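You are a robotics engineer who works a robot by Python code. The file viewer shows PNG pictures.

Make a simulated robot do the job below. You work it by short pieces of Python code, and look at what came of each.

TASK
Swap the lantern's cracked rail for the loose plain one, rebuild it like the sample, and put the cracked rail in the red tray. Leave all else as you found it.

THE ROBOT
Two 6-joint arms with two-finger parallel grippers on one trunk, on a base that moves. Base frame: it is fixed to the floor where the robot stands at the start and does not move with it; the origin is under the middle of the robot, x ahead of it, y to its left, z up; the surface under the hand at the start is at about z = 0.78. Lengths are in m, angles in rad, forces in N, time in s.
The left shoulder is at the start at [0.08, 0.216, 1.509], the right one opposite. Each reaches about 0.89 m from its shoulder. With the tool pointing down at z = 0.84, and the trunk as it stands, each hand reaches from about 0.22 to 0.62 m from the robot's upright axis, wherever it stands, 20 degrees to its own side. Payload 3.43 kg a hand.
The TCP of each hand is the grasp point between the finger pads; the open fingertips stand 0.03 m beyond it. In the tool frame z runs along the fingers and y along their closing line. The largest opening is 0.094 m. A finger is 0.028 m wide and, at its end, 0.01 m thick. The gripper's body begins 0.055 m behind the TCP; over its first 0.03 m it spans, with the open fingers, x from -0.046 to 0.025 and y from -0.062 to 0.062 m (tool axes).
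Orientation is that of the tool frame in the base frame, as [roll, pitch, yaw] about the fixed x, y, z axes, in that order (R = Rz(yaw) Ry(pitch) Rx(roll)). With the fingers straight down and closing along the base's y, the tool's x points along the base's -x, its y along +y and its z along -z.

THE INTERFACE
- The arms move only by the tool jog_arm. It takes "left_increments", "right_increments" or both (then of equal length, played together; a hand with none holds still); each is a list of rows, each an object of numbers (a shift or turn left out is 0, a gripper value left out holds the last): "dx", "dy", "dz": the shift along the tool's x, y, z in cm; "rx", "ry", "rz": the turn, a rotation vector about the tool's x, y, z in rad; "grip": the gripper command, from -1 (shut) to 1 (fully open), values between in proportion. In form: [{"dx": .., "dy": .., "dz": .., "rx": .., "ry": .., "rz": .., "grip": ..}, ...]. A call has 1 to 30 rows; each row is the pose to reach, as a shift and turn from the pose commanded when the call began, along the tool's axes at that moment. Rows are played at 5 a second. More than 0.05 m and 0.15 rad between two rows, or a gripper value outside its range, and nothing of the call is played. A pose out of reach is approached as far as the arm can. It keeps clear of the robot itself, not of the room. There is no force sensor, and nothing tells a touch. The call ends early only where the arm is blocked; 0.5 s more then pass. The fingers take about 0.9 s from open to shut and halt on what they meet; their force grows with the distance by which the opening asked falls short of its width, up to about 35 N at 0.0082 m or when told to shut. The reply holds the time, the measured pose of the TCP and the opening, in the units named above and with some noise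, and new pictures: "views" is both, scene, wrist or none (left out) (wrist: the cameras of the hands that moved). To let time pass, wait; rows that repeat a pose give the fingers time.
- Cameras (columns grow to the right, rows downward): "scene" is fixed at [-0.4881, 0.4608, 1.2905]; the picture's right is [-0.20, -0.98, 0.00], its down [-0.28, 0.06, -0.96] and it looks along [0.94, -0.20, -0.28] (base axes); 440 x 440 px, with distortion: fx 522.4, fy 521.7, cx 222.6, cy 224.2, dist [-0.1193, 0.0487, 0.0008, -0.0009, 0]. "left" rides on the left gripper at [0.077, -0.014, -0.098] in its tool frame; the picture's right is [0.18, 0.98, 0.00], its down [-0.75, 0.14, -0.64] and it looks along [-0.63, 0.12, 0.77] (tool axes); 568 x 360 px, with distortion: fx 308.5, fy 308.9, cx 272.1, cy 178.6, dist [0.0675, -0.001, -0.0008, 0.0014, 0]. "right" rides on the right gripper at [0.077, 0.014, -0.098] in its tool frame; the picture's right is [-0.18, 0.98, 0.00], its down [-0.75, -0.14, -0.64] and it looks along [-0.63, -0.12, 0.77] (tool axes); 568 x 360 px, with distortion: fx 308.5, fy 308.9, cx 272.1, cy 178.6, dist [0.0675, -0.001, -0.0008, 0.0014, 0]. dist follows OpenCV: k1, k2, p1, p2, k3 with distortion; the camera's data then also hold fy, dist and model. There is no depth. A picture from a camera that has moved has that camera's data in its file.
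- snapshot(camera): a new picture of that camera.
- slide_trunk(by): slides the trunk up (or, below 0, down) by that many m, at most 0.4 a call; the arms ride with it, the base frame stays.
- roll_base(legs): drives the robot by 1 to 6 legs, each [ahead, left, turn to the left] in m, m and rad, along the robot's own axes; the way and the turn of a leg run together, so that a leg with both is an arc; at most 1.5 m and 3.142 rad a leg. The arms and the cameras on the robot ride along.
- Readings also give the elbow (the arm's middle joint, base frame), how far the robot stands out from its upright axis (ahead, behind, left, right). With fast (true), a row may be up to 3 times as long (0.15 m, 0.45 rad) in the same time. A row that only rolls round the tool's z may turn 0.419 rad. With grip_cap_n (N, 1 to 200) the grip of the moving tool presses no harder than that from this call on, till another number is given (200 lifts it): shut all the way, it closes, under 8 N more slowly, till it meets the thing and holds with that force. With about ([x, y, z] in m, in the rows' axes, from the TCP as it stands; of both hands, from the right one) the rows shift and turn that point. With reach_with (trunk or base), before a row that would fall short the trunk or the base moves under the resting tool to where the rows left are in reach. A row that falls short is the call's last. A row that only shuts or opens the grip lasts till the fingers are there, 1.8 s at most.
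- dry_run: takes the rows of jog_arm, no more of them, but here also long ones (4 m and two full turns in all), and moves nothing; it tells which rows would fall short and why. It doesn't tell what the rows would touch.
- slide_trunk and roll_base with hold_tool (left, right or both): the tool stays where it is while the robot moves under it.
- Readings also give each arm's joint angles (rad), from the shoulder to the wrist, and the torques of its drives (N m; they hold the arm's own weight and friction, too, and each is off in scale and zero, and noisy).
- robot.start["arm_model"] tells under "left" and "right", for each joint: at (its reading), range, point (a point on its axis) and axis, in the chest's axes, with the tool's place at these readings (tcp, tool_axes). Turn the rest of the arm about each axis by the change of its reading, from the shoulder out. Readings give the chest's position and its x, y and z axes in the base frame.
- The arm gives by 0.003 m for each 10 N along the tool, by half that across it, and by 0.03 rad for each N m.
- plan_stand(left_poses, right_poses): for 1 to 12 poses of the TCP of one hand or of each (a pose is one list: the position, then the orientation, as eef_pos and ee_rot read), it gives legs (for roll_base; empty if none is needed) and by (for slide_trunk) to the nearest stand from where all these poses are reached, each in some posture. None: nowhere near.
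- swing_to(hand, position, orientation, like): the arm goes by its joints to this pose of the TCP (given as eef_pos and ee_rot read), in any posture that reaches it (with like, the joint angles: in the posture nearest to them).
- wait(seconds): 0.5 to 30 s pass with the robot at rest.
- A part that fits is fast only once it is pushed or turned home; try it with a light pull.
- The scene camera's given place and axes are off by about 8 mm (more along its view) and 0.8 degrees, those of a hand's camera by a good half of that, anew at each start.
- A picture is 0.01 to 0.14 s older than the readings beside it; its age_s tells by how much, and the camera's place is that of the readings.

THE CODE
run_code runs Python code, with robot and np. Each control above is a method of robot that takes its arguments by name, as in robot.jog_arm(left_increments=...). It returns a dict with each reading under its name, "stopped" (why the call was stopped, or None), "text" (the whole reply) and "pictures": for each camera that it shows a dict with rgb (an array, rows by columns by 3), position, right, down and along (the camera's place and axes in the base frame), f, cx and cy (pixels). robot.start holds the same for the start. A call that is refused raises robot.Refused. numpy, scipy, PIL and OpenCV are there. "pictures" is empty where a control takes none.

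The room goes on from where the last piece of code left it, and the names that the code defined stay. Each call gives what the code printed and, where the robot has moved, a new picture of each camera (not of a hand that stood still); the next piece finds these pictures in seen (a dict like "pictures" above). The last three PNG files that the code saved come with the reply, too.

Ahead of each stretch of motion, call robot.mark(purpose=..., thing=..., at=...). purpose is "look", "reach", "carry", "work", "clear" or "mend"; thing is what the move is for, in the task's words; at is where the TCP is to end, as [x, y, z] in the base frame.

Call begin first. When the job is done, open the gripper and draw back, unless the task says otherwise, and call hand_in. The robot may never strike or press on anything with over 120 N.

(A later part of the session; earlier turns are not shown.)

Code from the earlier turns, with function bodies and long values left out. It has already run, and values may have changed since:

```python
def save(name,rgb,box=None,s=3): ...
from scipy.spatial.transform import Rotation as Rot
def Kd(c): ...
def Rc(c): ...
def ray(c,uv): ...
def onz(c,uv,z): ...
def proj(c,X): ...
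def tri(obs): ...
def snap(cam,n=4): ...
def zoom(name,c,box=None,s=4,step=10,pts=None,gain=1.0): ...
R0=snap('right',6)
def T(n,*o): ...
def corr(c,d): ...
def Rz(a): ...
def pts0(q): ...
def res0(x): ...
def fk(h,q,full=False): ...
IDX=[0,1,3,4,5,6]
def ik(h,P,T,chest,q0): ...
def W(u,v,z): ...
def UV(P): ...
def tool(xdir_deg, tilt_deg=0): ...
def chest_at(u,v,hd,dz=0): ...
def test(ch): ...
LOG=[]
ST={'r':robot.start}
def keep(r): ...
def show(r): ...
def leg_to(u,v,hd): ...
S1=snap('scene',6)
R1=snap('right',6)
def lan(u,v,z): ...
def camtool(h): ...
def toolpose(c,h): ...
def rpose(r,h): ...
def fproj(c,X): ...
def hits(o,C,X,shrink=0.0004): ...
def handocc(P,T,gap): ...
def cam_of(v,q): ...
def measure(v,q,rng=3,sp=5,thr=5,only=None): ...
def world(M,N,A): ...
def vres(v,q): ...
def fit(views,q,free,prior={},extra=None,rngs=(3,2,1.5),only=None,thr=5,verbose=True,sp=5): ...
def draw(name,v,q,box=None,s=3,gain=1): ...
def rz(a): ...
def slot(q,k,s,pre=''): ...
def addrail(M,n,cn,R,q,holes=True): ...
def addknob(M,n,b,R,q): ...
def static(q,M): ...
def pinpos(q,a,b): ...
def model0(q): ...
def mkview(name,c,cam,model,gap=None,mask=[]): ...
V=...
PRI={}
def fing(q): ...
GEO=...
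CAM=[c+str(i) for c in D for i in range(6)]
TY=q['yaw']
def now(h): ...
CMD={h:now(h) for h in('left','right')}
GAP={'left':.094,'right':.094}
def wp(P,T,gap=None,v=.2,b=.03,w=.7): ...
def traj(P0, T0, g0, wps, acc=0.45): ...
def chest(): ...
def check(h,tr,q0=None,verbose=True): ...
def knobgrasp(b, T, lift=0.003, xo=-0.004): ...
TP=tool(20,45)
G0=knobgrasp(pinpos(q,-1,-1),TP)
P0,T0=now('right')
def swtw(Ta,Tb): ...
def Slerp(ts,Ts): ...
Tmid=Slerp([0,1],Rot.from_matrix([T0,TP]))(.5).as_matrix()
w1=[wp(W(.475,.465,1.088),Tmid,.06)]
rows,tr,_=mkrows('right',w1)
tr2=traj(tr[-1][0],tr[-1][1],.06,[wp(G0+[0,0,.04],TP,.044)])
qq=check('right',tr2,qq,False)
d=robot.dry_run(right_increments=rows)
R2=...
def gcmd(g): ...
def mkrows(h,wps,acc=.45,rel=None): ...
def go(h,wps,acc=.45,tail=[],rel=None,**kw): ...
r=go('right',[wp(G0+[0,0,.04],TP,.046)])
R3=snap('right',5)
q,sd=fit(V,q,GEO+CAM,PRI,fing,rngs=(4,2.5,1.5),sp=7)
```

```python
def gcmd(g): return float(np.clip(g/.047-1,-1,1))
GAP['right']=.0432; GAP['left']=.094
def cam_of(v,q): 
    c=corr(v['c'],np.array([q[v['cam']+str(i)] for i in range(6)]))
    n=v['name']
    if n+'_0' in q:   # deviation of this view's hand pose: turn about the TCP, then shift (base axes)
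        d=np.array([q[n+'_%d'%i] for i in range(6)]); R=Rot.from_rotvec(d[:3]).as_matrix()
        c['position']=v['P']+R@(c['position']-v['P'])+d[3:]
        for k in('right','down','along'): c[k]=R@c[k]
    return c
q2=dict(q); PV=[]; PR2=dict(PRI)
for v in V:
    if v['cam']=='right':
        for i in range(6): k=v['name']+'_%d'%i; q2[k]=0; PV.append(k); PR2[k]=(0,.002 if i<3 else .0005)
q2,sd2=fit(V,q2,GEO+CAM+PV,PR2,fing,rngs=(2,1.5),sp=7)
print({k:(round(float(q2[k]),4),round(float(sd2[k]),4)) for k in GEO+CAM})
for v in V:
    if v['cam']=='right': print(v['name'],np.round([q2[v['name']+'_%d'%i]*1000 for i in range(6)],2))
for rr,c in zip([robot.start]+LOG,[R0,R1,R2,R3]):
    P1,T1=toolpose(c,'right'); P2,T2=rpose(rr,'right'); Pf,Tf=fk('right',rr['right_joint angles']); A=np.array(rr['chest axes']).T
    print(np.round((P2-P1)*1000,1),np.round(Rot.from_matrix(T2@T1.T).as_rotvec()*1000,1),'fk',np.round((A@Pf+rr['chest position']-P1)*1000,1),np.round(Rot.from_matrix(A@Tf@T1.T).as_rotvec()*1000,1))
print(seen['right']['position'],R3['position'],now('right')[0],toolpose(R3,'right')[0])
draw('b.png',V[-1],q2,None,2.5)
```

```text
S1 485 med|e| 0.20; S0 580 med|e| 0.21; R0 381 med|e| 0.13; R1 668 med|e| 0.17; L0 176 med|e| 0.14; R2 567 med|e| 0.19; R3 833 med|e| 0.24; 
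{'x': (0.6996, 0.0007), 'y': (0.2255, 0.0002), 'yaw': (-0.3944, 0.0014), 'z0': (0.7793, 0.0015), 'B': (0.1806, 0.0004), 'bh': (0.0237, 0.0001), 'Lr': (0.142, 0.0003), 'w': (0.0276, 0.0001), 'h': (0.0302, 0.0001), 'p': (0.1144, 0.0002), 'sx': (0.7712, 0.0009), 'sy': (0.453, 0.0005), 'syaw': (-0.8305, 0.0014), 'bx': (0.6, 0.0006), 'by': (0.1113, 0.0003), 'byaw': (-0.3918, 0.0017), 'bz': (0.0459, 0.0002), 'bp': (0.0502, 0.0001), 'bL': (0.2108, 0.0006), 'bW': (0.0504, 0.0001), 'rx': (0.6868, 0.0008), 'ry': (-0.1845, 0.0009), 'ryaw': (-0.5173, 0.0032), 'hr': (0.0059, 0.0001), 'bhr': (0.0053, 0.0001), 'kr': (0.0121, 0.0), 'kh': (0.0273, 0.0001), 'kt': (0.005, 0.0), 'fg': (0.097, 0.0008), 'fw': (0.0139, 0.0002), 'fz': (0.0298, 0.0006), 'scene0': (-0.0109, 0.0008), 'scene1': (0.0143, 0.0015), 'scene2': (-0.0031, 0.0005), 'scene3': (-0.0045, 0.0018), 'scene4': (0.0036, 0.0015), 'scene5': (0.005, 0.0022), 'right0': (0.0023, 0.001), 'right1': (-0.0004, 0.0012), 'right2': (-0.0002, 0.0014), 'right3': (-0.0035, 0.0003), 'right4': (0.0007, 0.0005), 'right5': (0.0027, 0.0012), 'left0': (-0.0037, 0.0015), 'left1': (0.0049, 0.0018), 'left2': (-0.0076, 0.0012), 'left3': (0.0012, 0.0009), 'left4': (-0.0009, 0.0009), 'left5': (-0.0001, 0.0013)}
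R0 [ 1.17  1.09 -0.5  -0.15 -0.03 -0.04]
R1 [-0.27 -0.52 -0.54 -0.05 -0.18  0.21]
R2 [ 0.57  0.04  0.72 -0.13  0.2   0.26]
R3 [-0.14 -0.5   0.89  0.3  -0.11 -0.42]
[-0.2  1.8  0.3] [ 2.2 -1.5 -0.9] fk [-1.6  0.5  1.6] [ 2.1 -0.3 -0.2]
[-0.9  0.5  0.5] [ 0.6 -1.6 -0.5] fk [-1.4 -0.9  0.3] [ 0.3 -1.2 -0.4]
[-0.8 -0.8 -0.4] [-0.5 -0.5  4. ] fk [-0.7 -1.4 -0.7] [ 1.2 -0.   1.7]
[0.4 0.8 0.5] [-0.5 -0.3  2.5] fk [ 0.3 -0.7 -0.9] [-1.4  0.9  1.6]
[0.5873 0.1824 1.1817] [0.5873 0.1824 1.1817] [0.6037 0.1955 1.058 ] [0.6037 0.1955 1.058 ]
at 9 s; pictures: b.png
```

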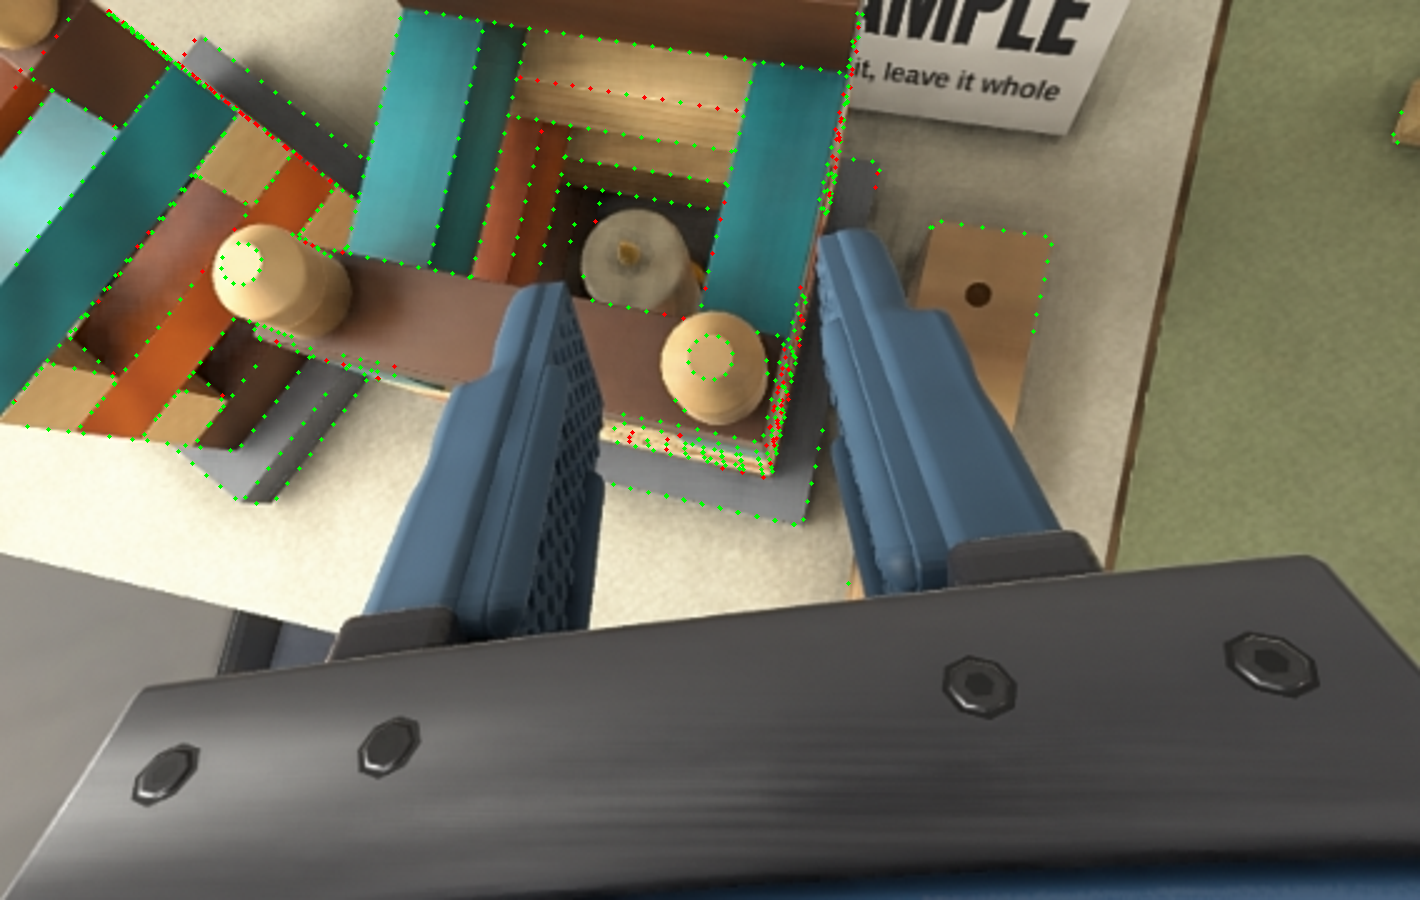

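```python
q=dict(q2); PRI=dict(PR2); PRI['fz']=(.03,.0003); PRI['z0']=(.78,.002)
TY=q['yaw']; RT=Rz(TY); TP=tool(20,45)
b=pinpos(q,-1,-1); print(UV(b)); G0=knobgrasp(b,TP,.003)
r=go('right',[wp(G0,TP,None,v=.06)]); R4=snap('right',4)
def addview(name,c,cam,model,gap=None,mask=[]):
    v=mkview(name,c,cam,model,gap,mask)
    if cam!='scene':
        for i in range(6): k=name+'_%d'%i; q[k]=0.; PRI[k]=(0,.002 if i<3 else .0005)
    return v
def pv(*vs): return [v['name']+'_%d'%i for v in vs if v['cam']!='scene' for i in range(6)]
v=addview('R4',R4,'right',model0,r['right_finger_gap']); V.append(v)
q,_=fit([v],q,pv(v),PRI); print(np.round([q[k]*1000 for k in pv(v)],2))
def handpose(v,q):
    d=np.array([q[v['name']+'_%d'%i] for i in range(6)]); return v['P']+d[3:],Rot.from_rotvec(d[:3]).as_matrix()@v['T']
P,T=handpose(v,q); print('knob foot in tool',(b-P)@T,'wanted',(b-G0)@TP)
draw('a.png',v,q,(150,20,450,260),4)
```

```text
[0.5021 0.4198 0.9842]
right rows 4 t 9.9 stopped None uvz [0.487  0.412  1.0206] err mm [ 2.22 -1.57  2.3 ] mrad [ 5.   0.2 -2. ] gap 0.0428 chest z 1.5072
R4 1092 med|e| 0.22; 
[ 0.6   0.49  1.5  -0.4   1.51 -1.75]
knob foot in tool [-0.0123 -0.0006  0.0367] wanted [-0.0111  0.      0.0371]
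at 10 s; pictures: scene, right, a.png
```

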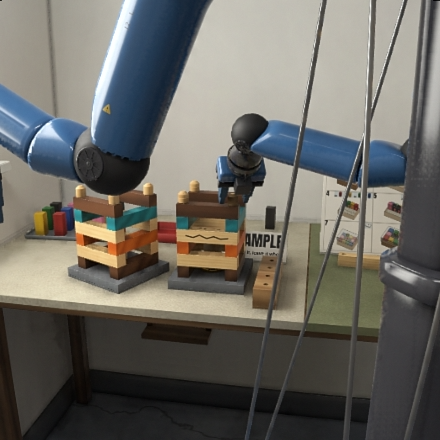

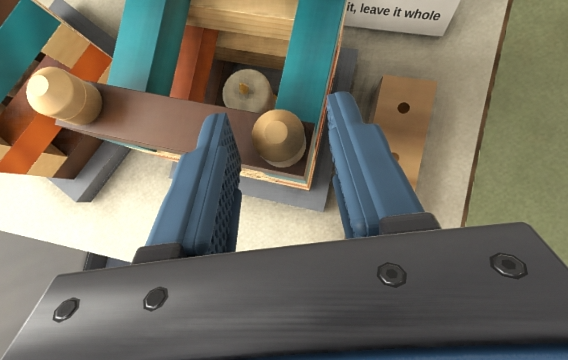

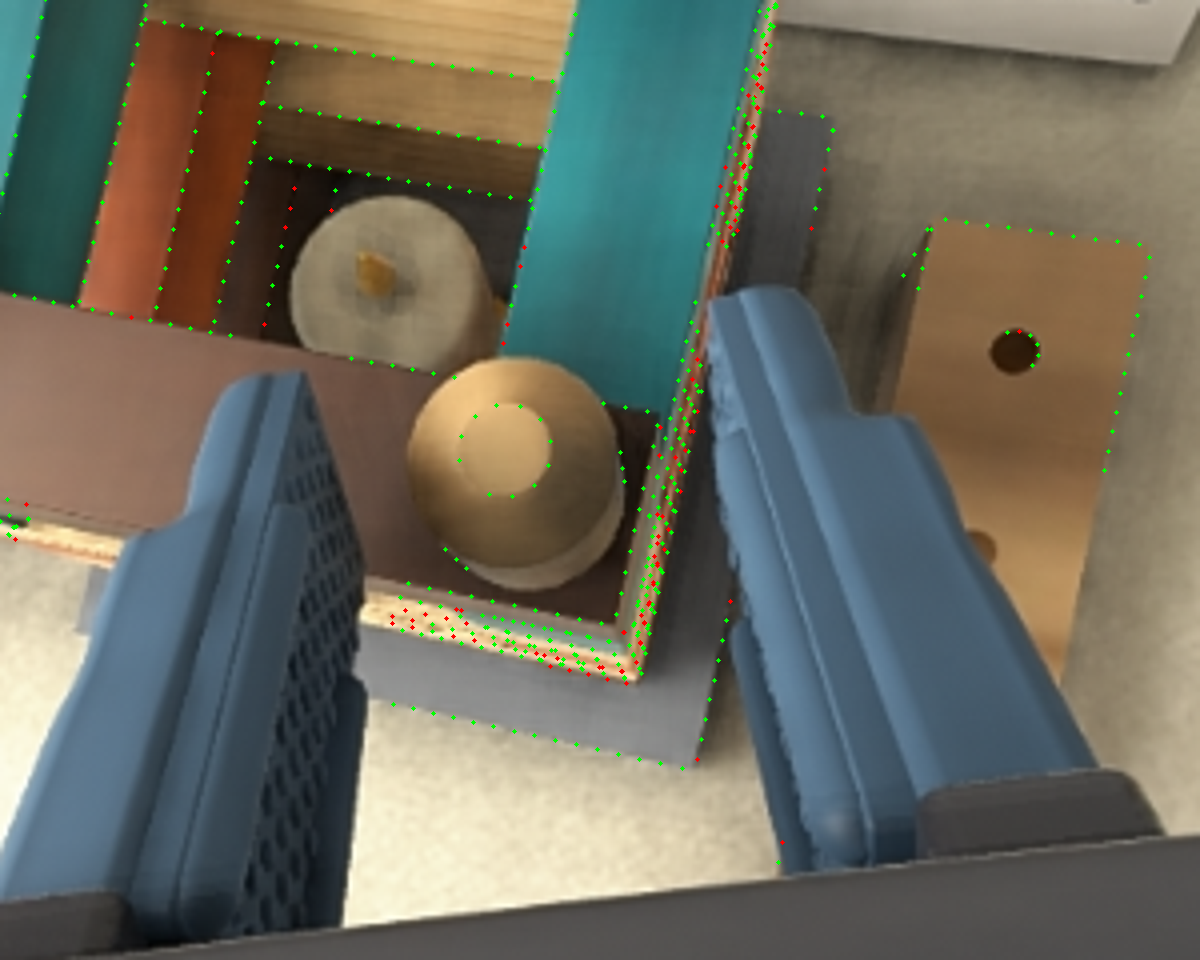

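```python
def report(h,v=None):
    Pc,Tc=CMD[h]; r=ST['r']; o={'cam':now(h),'read':rpose(r,h)}
    Pf,Tf=fk(h,r[h+'_joint angles']); A=np.array(r['chest axes']).T; o['fk']=(A@Pf+r['chest position'],A@Tf)
    if v is not None: o['vis']=handpose(v,q)
    for k,(P,T) in o.items(): print('  ',k,'-cmd mm',np.round(UV(P-Pc)*1000,1),'mrad',np.round(UV(Rot.from_matrix(T@Tc.T).as_rotvec())*1000,1))
report('right',v)
def grip(h,g,**kw):
    r=keep(robot.jog_arm(**{h+'_increments':[dict(grip=gcmd(g))]},**kw)); GAP[h]=g; print(h,'gap',r[h+'_finger_gap'],'t',r['t'],r['stopped']); return r
robot.mark(purpose='work',thing="lantern's near right pin",at=[float(a) for a in G0+[0,0,.22]])
r=grip('right',0); tq0=np.array(r['right_joint torques']); R5=snap('right',3)
Pc,Tc=CMD['right']
r=go('right',[wp(Pc+[0,0,.03],Tc,None,v=.03)],rel=(Pc,Tc)); print(np.array(r['right_joint torques'])-tq0); report('right')
R6=snap('right',4); S6=snap('scene',4)
zoom('a.png',S6,(160,140,300,320),6); zoom('b.png',R5,(150,20,450,260),4); zoom('c.png',R6,(150,20,450,260),4)
```

```text
cam -cmd mm [ 0.5 -3.3  2.4] mrad [ 6.1 -5.6 -2.6]
   read -cmd mm [ 0.2 -3.4  2.1] mrad [ 3.7 -3.4 -2.1]
   fk -cmd mm [-0.3 -2.6  0.3] mrad [ 5.4 -4.8 -0.2]
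   vis -cmd mm [-0.5 -2.   0.6] mrad [ 6.5 -4.9 -1.1]
right gap 0.0221 t 10.9 None
right rows 6 t 12.4 stopped None uvz [0.4858 0.4121 1.0489] err mm [-0.76 -3.12  0.64] mrad [ 5.5 -4.4 -1.5] gap 0.0221 chest z 1.5072
[ 0.38  1.78 -0.94  0.58 -0.14  0.42  0.05]
   cam -cmd mm [-0.8 -3.1  0.6] mrad [ 5.5 -4.4 -1.5]
   read -cmd mm [ 0.  -2.7  1.1] mrad [ 5.1 -2.9 -1.7]
   fk -cmd mm [-0.6 -2.5  0.2] mrad [ 5.9 -2.7 -1.2]
at 12 s; pictures: scene, right, a.png, b.png, c.png
```

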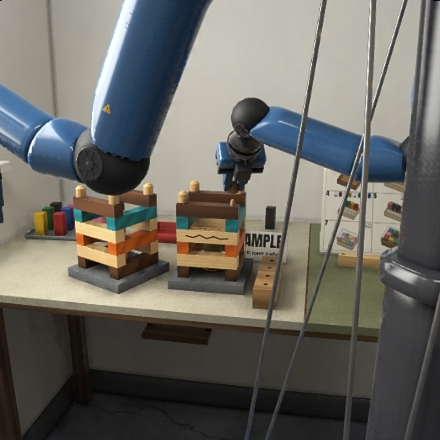

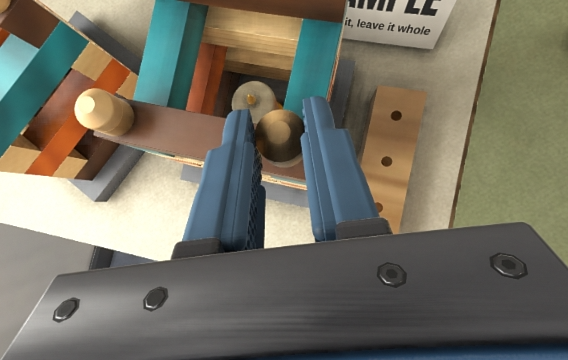

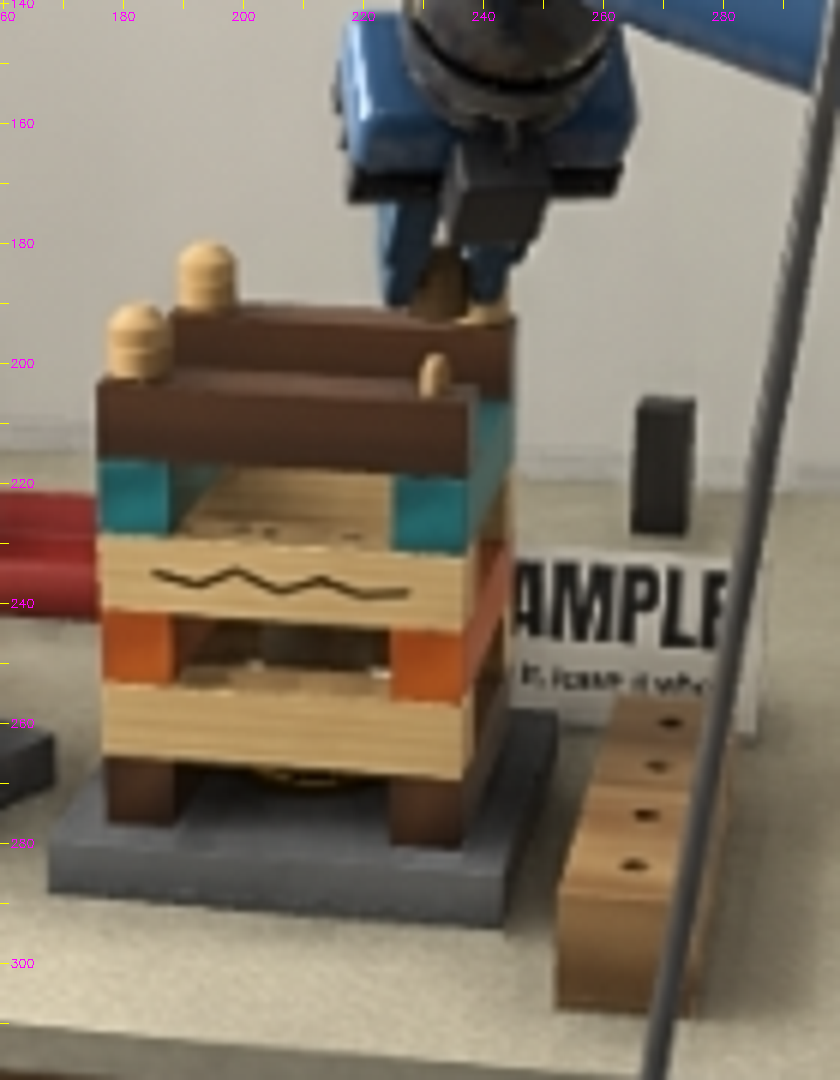

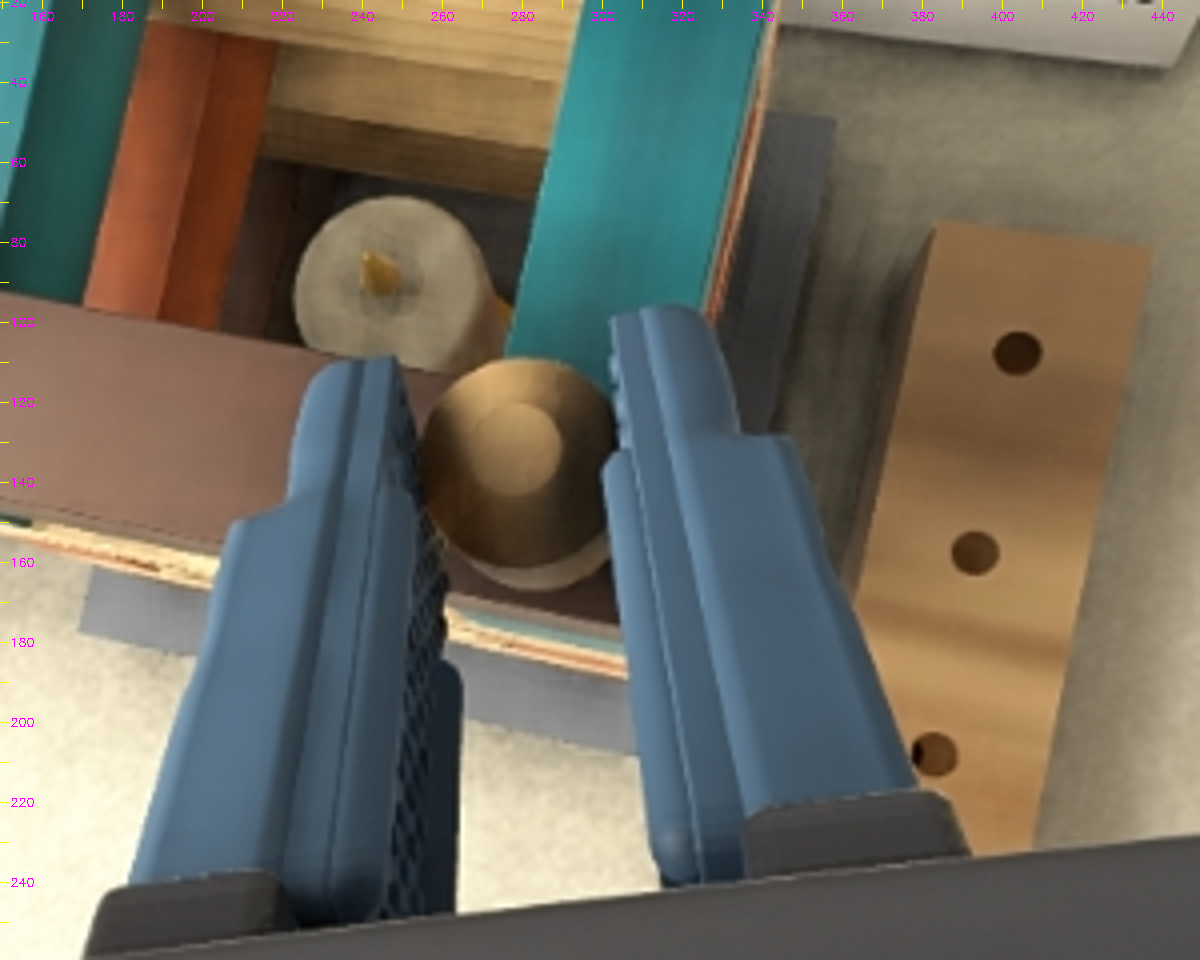

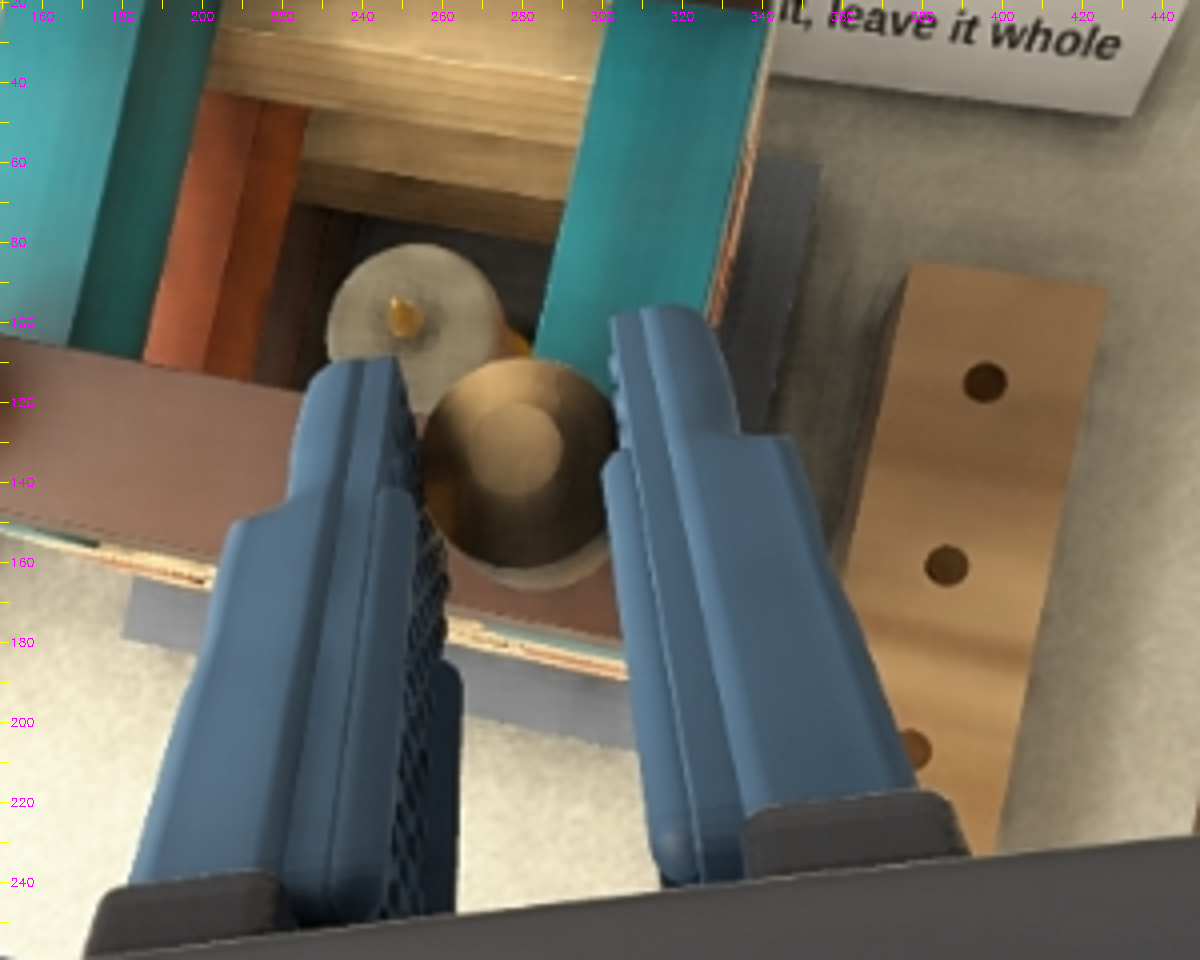

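```python
S6=snap('scene',12)
zoom('a.png',S6,(212,170,256,214),22,step=5,gain=1.8)
d=dict(S6); d['rgb']=np.clip(128+3*(S6['rgb']-S1['rgb']),0,255); zoom('b.png',d,(212,170,256,214),22,step=5)
print(np.round(S6['rgb'][188:207,227:238].mean(-1)).astype(int))
```

```text
[[ 34  36  38  38  44  48  45  40  38  33  20]
 [ 30  38  47  43  47  49  45  40  38  33  23]
 [ 36  44  54  52  55  54  47  43  41  36  31]
 [ 88  63  60  60  57  56  49  44  41  35  32]
 [ 91  66  62  63  59  55  49  43  40  41  54]
 [ 96  93  90  79  64  59  58  61  75 116 154]
 [ 75  78  81  82  81  80  81  80  73  69  68]
 [ 51  51  51  50  49  50  52  54  53  51  49]
 [ 52  52  51  50  49  49  49  50  50  51  50]
 [ 49  50  50  49  47  46  47  50  50  51  51]
 [ 48  48  48  43  47  53  50  46  48  50  50]
 [ 48  47  44  46 112 139 108  59  46  47  48]
 [ 48  46  40  70 172 146  97  63  44  45  47]
 [ 45  42  45 115 175 120  79  68  47  43  44]
 [ 44  41  47 136 162 104  73  68  46  39  41]
 [ 69  60  59 141 158 103  76  67  45  39  40]
 [ 80  74  70 144 153  96  64  65  66  68  71]
 [ 79  77  70 128 133  86  57  56  62  71  71]
 [ 70  71  69  84  79  68  63  66  69  74  70]]
at 12 s; pictures: a.png, b.png
```

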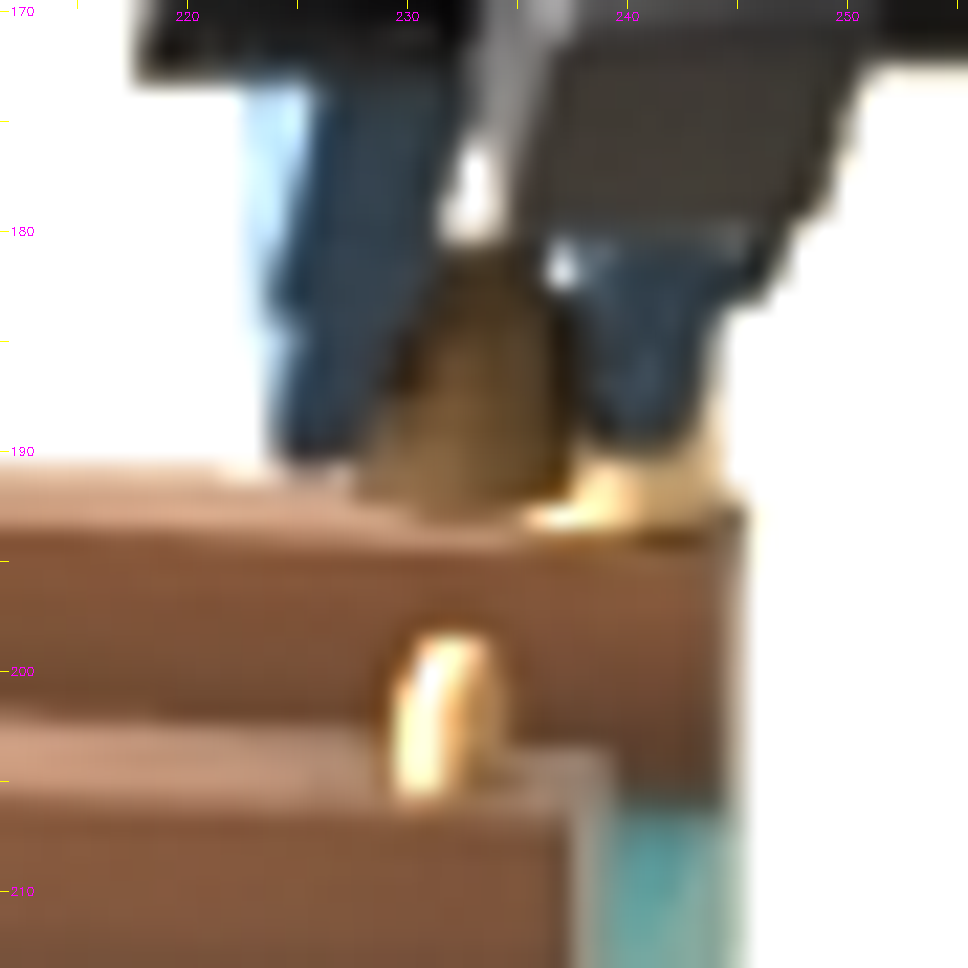

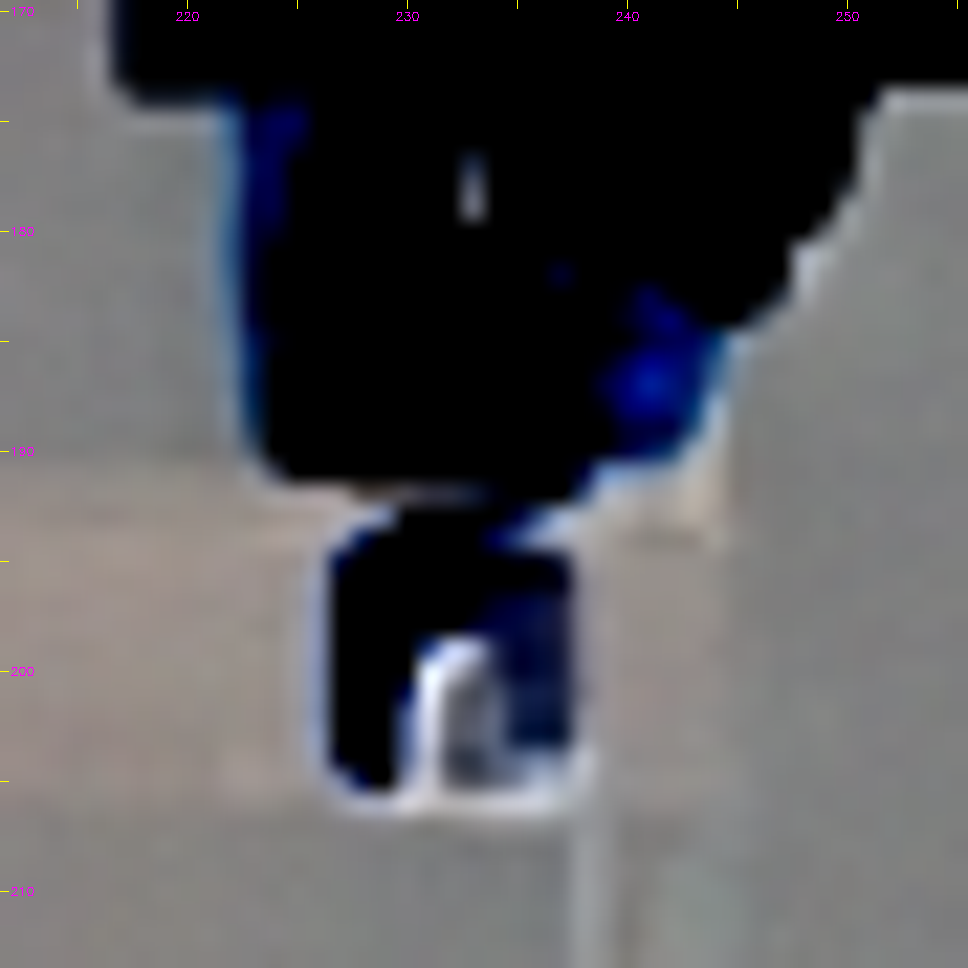

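```python
c3=cam_of([v for v in V if v['name']=='R3'][0],q); c0=cam_of(V[2],q); cs=cam_of(V[0],q); z0=q['z0']
print('seam',UV(onz(c3,[(489,5),(445,225)],z0)),UV(onz(c0,[(299,5),(245,248)],z0)))
print('poster foot',UV(onz(c0,[(240,187),(90,164)],z0)))
for z in(z0,z0+.01): print('box',UV(onz(c0,[(92,21),(0,8),(88,0)],z)))
print('box scene',UV(onz(cs,[(419,321)],z0)),UV(onz(cs,[(420,272.5),(431,292.5)],z0+.075)))
print('sign',UV(onz(c0,[(303,150.5),(390,166)],z0)))
print('post tip',[ (UV(pinpos(q,-1,-1)+[0,0,d])[2],fproj(cs,(pinpos(q,-1,-1)+[0,0,d])[None])) for d in(0,.014)])
LC=UV([q['x'],q['y'],0]); print(LC, UV([q['bx'],q['by'],0]),UV([q['rx'],q['ry'],0]))
# poster's top left corner from two views
print(tri([(cs,(324.5,152)),(c0,(228,300))]))
FOOT=np.array([-0.0123,0,0.0367])
CAPP={(-1,-1):(.62,.262),(-1,1):(.56,.262),(1,-1):(.50,.262),(1,1):(.44,.262)}
Pt=W(*CAPP[(-1,-1)],z0+.0007)-TP@FOOT
w=[wp(W(.50,.29,1.055),TP,b=.06),wp(Pt+[0,0,.06],TP,b=.04),wp(Pt,TP,v=.07)]
rows,tr,_=mkrows('right',w); check('right',tr)
```

```text
seam [[0.7535 0.2441 0.7793]
 [0.4841 0.2417 0.7793]] [[0.4878 0.2413 0.7793]
 [0.9599 0.2492 0.7793]]
poster foot [[ 0.7877  0.2133  0.7793]
 [ 0.789  -0.0379  0.7793]]
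box [[ 0.5595  0.001   0.7793]
 [ 0.5706 -0.0973  0.7793]
 [ 0.5375  0.0006  0.7793]]
box [[ 0.556   0.0056  0.7893]
 [ 0.5669 -0.0903  0.7893]
 [ 0.5345  0.0052  0.7893]]
box scene [[0.404  0.0026 0.7793]] [[ 0.4931 -0.0057  0.8543]
 [ 0.3849 -0.0087  0.8543]]
sign [[0.687  0.3031 0.7793]
 [0.6875 0.4551 0.7793]]
post tip [(np.float64(0.9842396403980083), array([[232.1724, 204.5678]])), (np.float64(0.9982396403980083), array([[232.2481, 198.5585]]))]
[0.5593 0.477  0.    ] [0.5112 0.3333 0.    ] [0.7049 0.0935 0.    ]
(array([ 0.6431, -0.0378,  1.0937]), [array([3. , 0.7]), array([10.4,  3.5])])
[[ 0.487  0.404  1.049 -0.583 -0.063  1.909 -0.619 -1.354 -2.226  0.   ]
 [ 0.49   0.38   1.051 -0.552 -0.122  1.973 -0.604 -1.341 -2.255  0.   ]
 [ 0.494  0.344  1.052 -0.495 -0.212  2.062 -0.578 -1.31  -2.301  0.   ]
 [ 0.503  0.308  1.045 -0.408 -0.297  2.108 -0.541 -1.234 -2.356  0.   ]
 [ 0.52   0.285  1.02  -0.302 -0.335  2.061 -0.5   -1.108 -2.408  0.   ]
 [ 0.538  0.278  0.989 -0.219 -0.323  1.952 -0.474 -0.984 -2.441  0.   ]
 [ 0.557  0.271  0.956 -0.144 -0.294  1.828 -0.455 -0.865 -2.471  0.   ]
 [ 0.575  0.265  0.924 -0.073 -0.253  1.692 -0.44  -0.749 -2.502  0.   ]
 [ 0.592  0.26   0.894 -0.015 -0.206  1.553 -0.434 -0.642 -2.523  0.   ]
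 [ 0.599  0.258  0.875  0.009 -0.176  1.463 -0.447 -0.578 -2.515  0.   ]
 [ 0.602  0.257  0.862  0.019 -0.156  1.401 -0.466 -0.535 -2.496  0.   ]
 [ 0.604  0.256  0.849  0.024 -0.136  1.336 -0.497 -0.494 -2.462  0.   ]
 [ 0.604  0.256  0.836  0.025 -0.116  1.269 -0.542 -0.453 -2.412  0.   ]
 [ 0.604  0.256  0.822  0.025 -0.093  1.198 -0.599 -0.412 -2.349  0.   ]
 [ 0.604  0.256  0.815  0.025 -0.078  1.153 -0.64  -0.387 -2.305  0.   ]]
at 12 s; pictures: none, as the robot has not moved
```

```python
def best(h,v=None):
    # best guess of the true hand pose: the picture fit if there is one, else the mean of camera place, reading and joints
    if v is not None: return handpose(v,q)
    r=ST['r']; Pf,Tf=fk(h,r[h+'_joint angles']); A=np.array(r['chest axes']).T
    o=[now(h),rpose(r,h)]
    return np.mean([a for a,b in o],0),Rot.from_matrix([b for a,b in o]).mean().as_matrix()
CAPP={(-1,-1):(.62,.268),(-1,1):(.56,.268),(1,-1):(.50,.268),(1,1):(.44,.268)}
TQ=tool(25,45); Pt=W(*CAPP[(-1,-1)],z0+.0012)-TQ@FOOT
robot.mark(purpose='carry',thing='first cap of the lantern',at=[float(a) for a in Pt])
r=go('right',[wp(W(.50,.29,1.055),TP,b=.06),wp(Pt+[0,0,.06],TQ,b=.04),wp(Pt,TQ,v=.06)],rel=best('right')); report('right')
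R7=snap('right',3); S7=snap('scene',4); P,T=best('right'); print('foot',UV(P+T@FOOT))
zoom('a.png',S7,(240,190,360,320),7)
```

```text
right rows 15 t 15.8 stopped None uvz [0.6047 0.2636 0.8149] err mm [ 0.33  2.88 -0.23] mrad [-2.8  0.9  2.5] gap 0.0221 chest z 1.5072
   cam -cmd mm [-0.  -0.   0.6] mrad [ 2.8 -2.3  1. ]
   read -cmd mm [0.5 0.3 0.4] mrad [ 3.5 -1.5  2.3]
   fk -cmd mm [-0.6 -1.1 -0.5] mrad [ 1.1  1.2 -0.1]
foot [0.6205 0.271  0.7801]
at 16 s; pictures: scene, right, a.png
```

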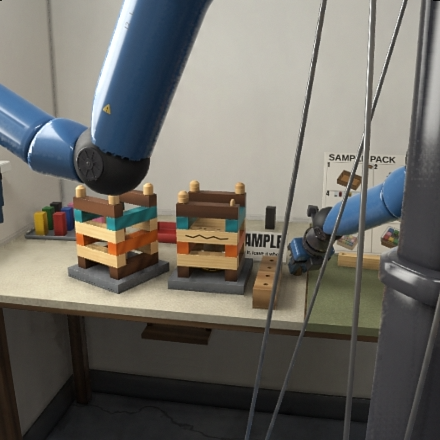

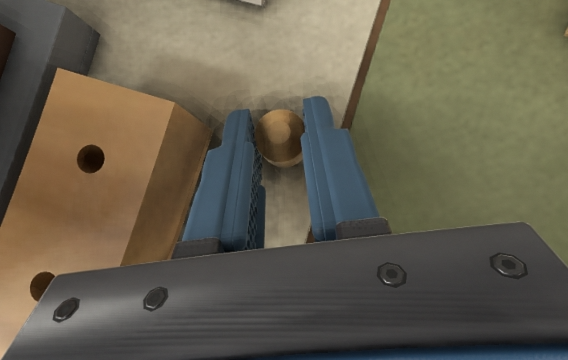

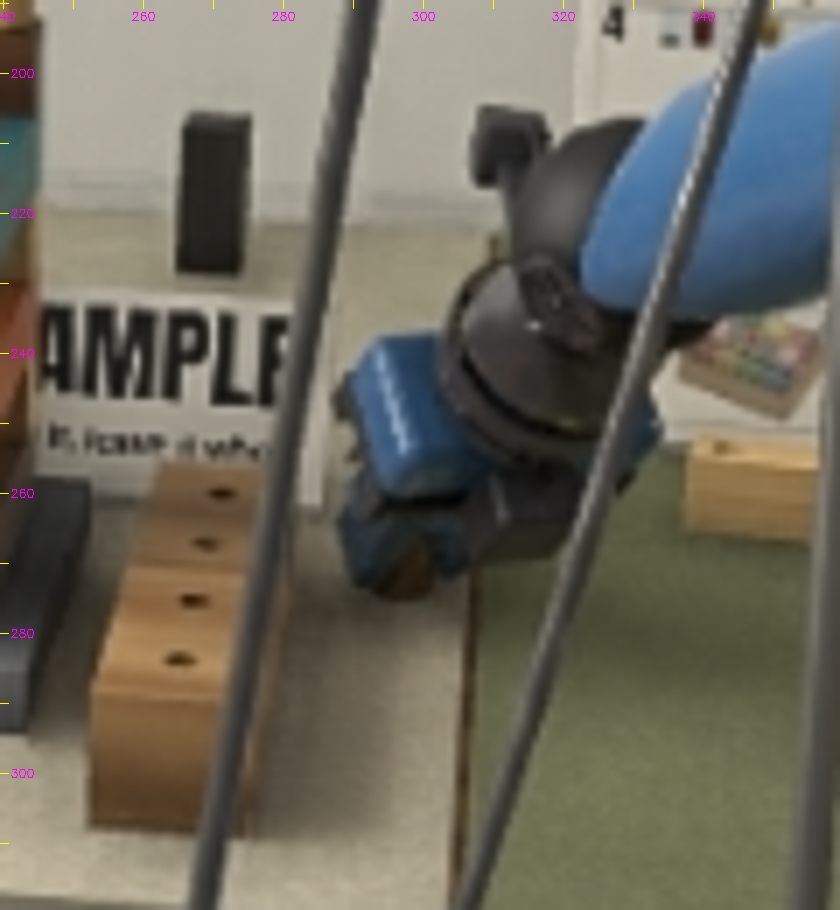

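```python
STATE=dict(caps={(a,b):('on',None) for a in(-1,1) for b in(-1,1)}, rails={(k,s):('on',None) for k in range(1,7) for s in(-1,1)}, loose=True)
q.update(pr=.005,pt=.003,ph=.014)
def modelof(state):
    import copy; st=copy.deepcopy(state)
    def m(q):
        M=static(q,{}); topk=0
        for (k,s),(where,nm) in st['rails'].items():
            if where=='on':
                cn,R=slot(q,k,s); n='r%d%+d'%(k,s)
                if n+'du' in q: cn=cn+RT@np.array([q[n+'du'],q[n+'dv'],0]); R=R@rz(q[n+'da'])
                addrail(M,n,cn,R,q,False)
            elif where=='table': addrail(M,nm,np.array([q[nm+'x'],q[nm+'y'],q['z0']+q['h']/2+q.get(nm+'z',0)]),rz(q[nm+'a']),q)
        for (a,b),(where,nm) in st['caps'].items():
            n='k%+d%+d'%(a,b); f=pinpos(q,a,b)
            if n+'du' in q: f=f+RT@np.array([q[n+'du'],q[n+'dv'],0])
            if where=='on': addknob(M,n,f+[0,0,q.get(n+'dz',0)],np.eye(3),q)
            else:
                M['post'+n]=('cyl',f+[0,0,-.085],np.eye(3),(q['pr'],q['pr'],.09)); M['post'+n+'t']=('hole',f+[0,0,q['ph']],np.eye(3),(q['pt'],q['pt'],0))
                M['post'+n+'o']=('cocc',f+[0,0,.008],np.eye(3),(.004,.004,.004))
            if where=='table': addknob(M,nm,np.array([q[nm+'x'],q[nm+'y'],q['z0']]),np.eye(3),q)
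        if st['loose']: addrail(M,'loose',np.array([q['rx'],q['ry'],q['z0']+q['h']/2]),rz(q['ryaw']+np.pi/2),q)
        return M
    return m
NV=[100]
def look(h='right',free=[],occ=None,n=4,rngs=(4,2.5,1.5),prior={},only=None,quiet=False):
    global q
    NV[0]+=1; c=snap(h,n); v=addview(h[0].upper()+str(NV[0]),c,h,modelof(STATE),ST['r'][h+'_finger_gap'])
    if occ: v['occ']+=occ(v['P'],v['T'])
    q,sd=fit([v],q,pv(v)+list(free),{**PRI,**prior},rngs=rngs,only=only); V.append(v)
    P,T=handpose(v,q); Pc,Tc=CMD[h]
    print(' view dev',np.round([q[k]*1000 for k in pv(v)],1),'true-cmd mm',np.round(UV(P-Pc)*1000,1),'mrad',np.round(UV(Rot.from_matrix(T@Tc.T).as_rotvec())*1000,1),{k:(round(q[k],4),round(sd.get(k,0),4)) for k in free})
    return v
P,T=best('right'); f=P+T@FOOT; q['c1x'],q['c1y']=f[:2]; STATE['caps'][(-1,-1)]=('table','c1')
robot.mark(purpose='clear',thing='first cap of the lantern',at=[float(a) for a in P+[0,0,.07]])
grip('right',.037)
TV=tool(270,0); G=pinpos(q,1,-1)+[0,0,.033]
Pc,Tc=CMD['right']
w=[wp(Pc+[0,0,.07],Tc,b=.04),wp(W(.61,.30,1.04),tool(295,10),.046,b=.05),wp(G+[0,0,.038],TV,.046)]
rows,tr,_=mkrows('right',w,rel=CMD['right']); check('right',tr,None,False)
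robot.mark(purpose='reach',thing="lantern's far right cap",at=[float(a) for a in G])
r=go('right',w,rel=CMD['right']); v=look(); draw('a.png',v,q,None,2.5)
```

```text
right gap 0.037 t 16.6 None
rows 20 max ik err mm 0.0 q min [-0.12 -0.17  1.2  -0.43 -1.93 -2.74] max [ 0.05  0.51  1.71 -0.   -0.37 -0.76]
right rows 20 t 21.1 stopped None uvz [0.6161 0.4176 1.0561] err mm [-0.36 -2.19  0.85] mrad [ 1.8 -3.5  1.1] gap 0.0462 chest z 1.5072
R101 566 med|e| 0.22; 
 view dev [-0.2 -1.1 -0.4  0.6  1.5 -0.6] true-cmd mm [-0.4 -0.6  0.2] mrad [ 2.  -4.6  0.7] {}
at 21 s; pictures: scene, right, a.png
```

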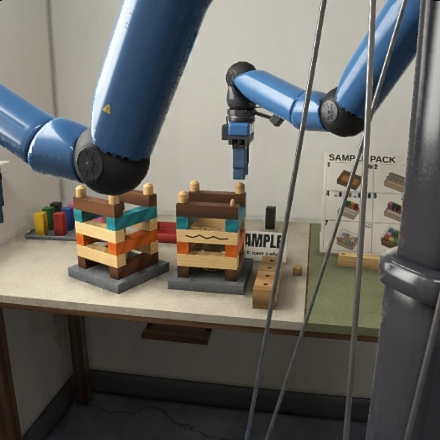

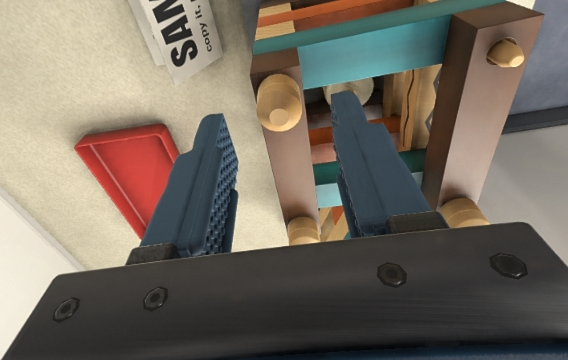

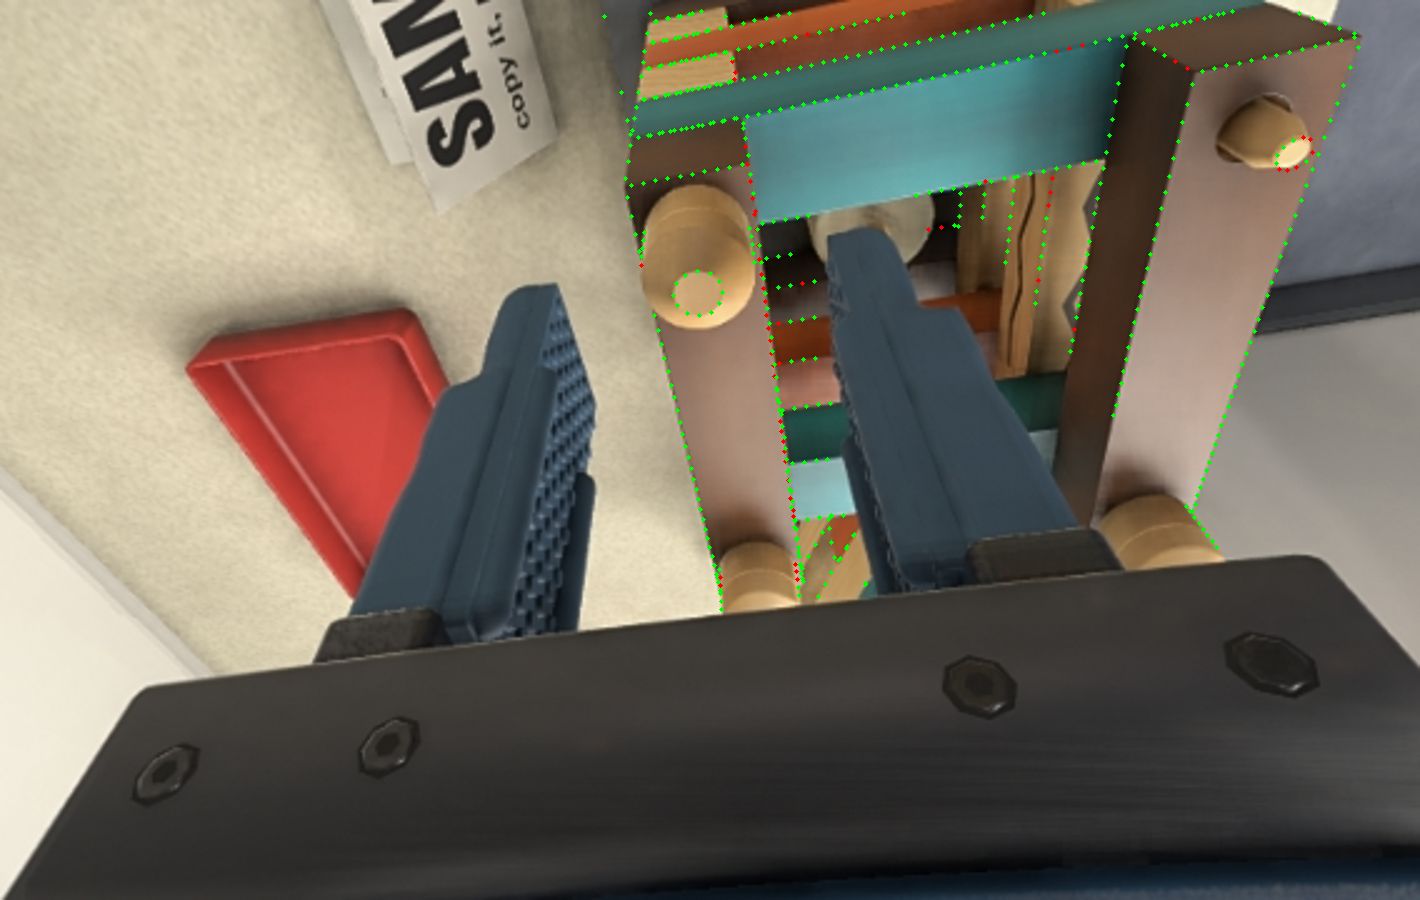

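```python
def cgo(h,wps,**kw): return go(h,wps,rel=CMD[h],**kw)
def offs(v,h='right'):
    P,T=handpose(v,q); return P-CMD[h][0]
def pullcap(ab,name,off=np.zeros(3)):
    G=pinpos(q,*ab)+[0,0,.033]-off
    cgo('right',[wp(G,TV,v=.07)]); r=grip('right',0); c=snap('right',2)
    robot.mark(purpose='work',thing=name,at=[float(a) for a in G+[0,0,.035]])
    r=cgo('right',[wp(G+[0,0,.036],TV,v=.045)]); STATE['caps'][ab]=('hand',None)
    s=snap('scene',4); zoom('a.png',s,(160,140,320,320),5); c2=snap('right',2)
    d=dict(c); d['rgb']=np.hstack([c['rgb'][:260,180:400],c2['rgb'][:260,180:400]]); zoom('b.png',d,None,3)
pullcap((1,-1),"lantern's far right cap",offs(v)*[1,1,0])
```

```text
right rows 4 t 22.4 stopped None uvz [0.6159 0.4175 1.0169] err mm [-0.94 -2.89 -0.3 ] mrad [-0.1 -3.2 -0.5] gap 0.0462 chest z 1.5072
right gap 0.0229 t 24.4 None
right rows 5 t 25.8 stopped None uvz [0.6154 0.4179 1.0548] err mm [-1.45 -2.48  1.52] mrad [-0.  -4.4 -0.2] gap 0.0229 chest z 1.5072
at 26 s; pictures: scene, right, a.png, b.png
```

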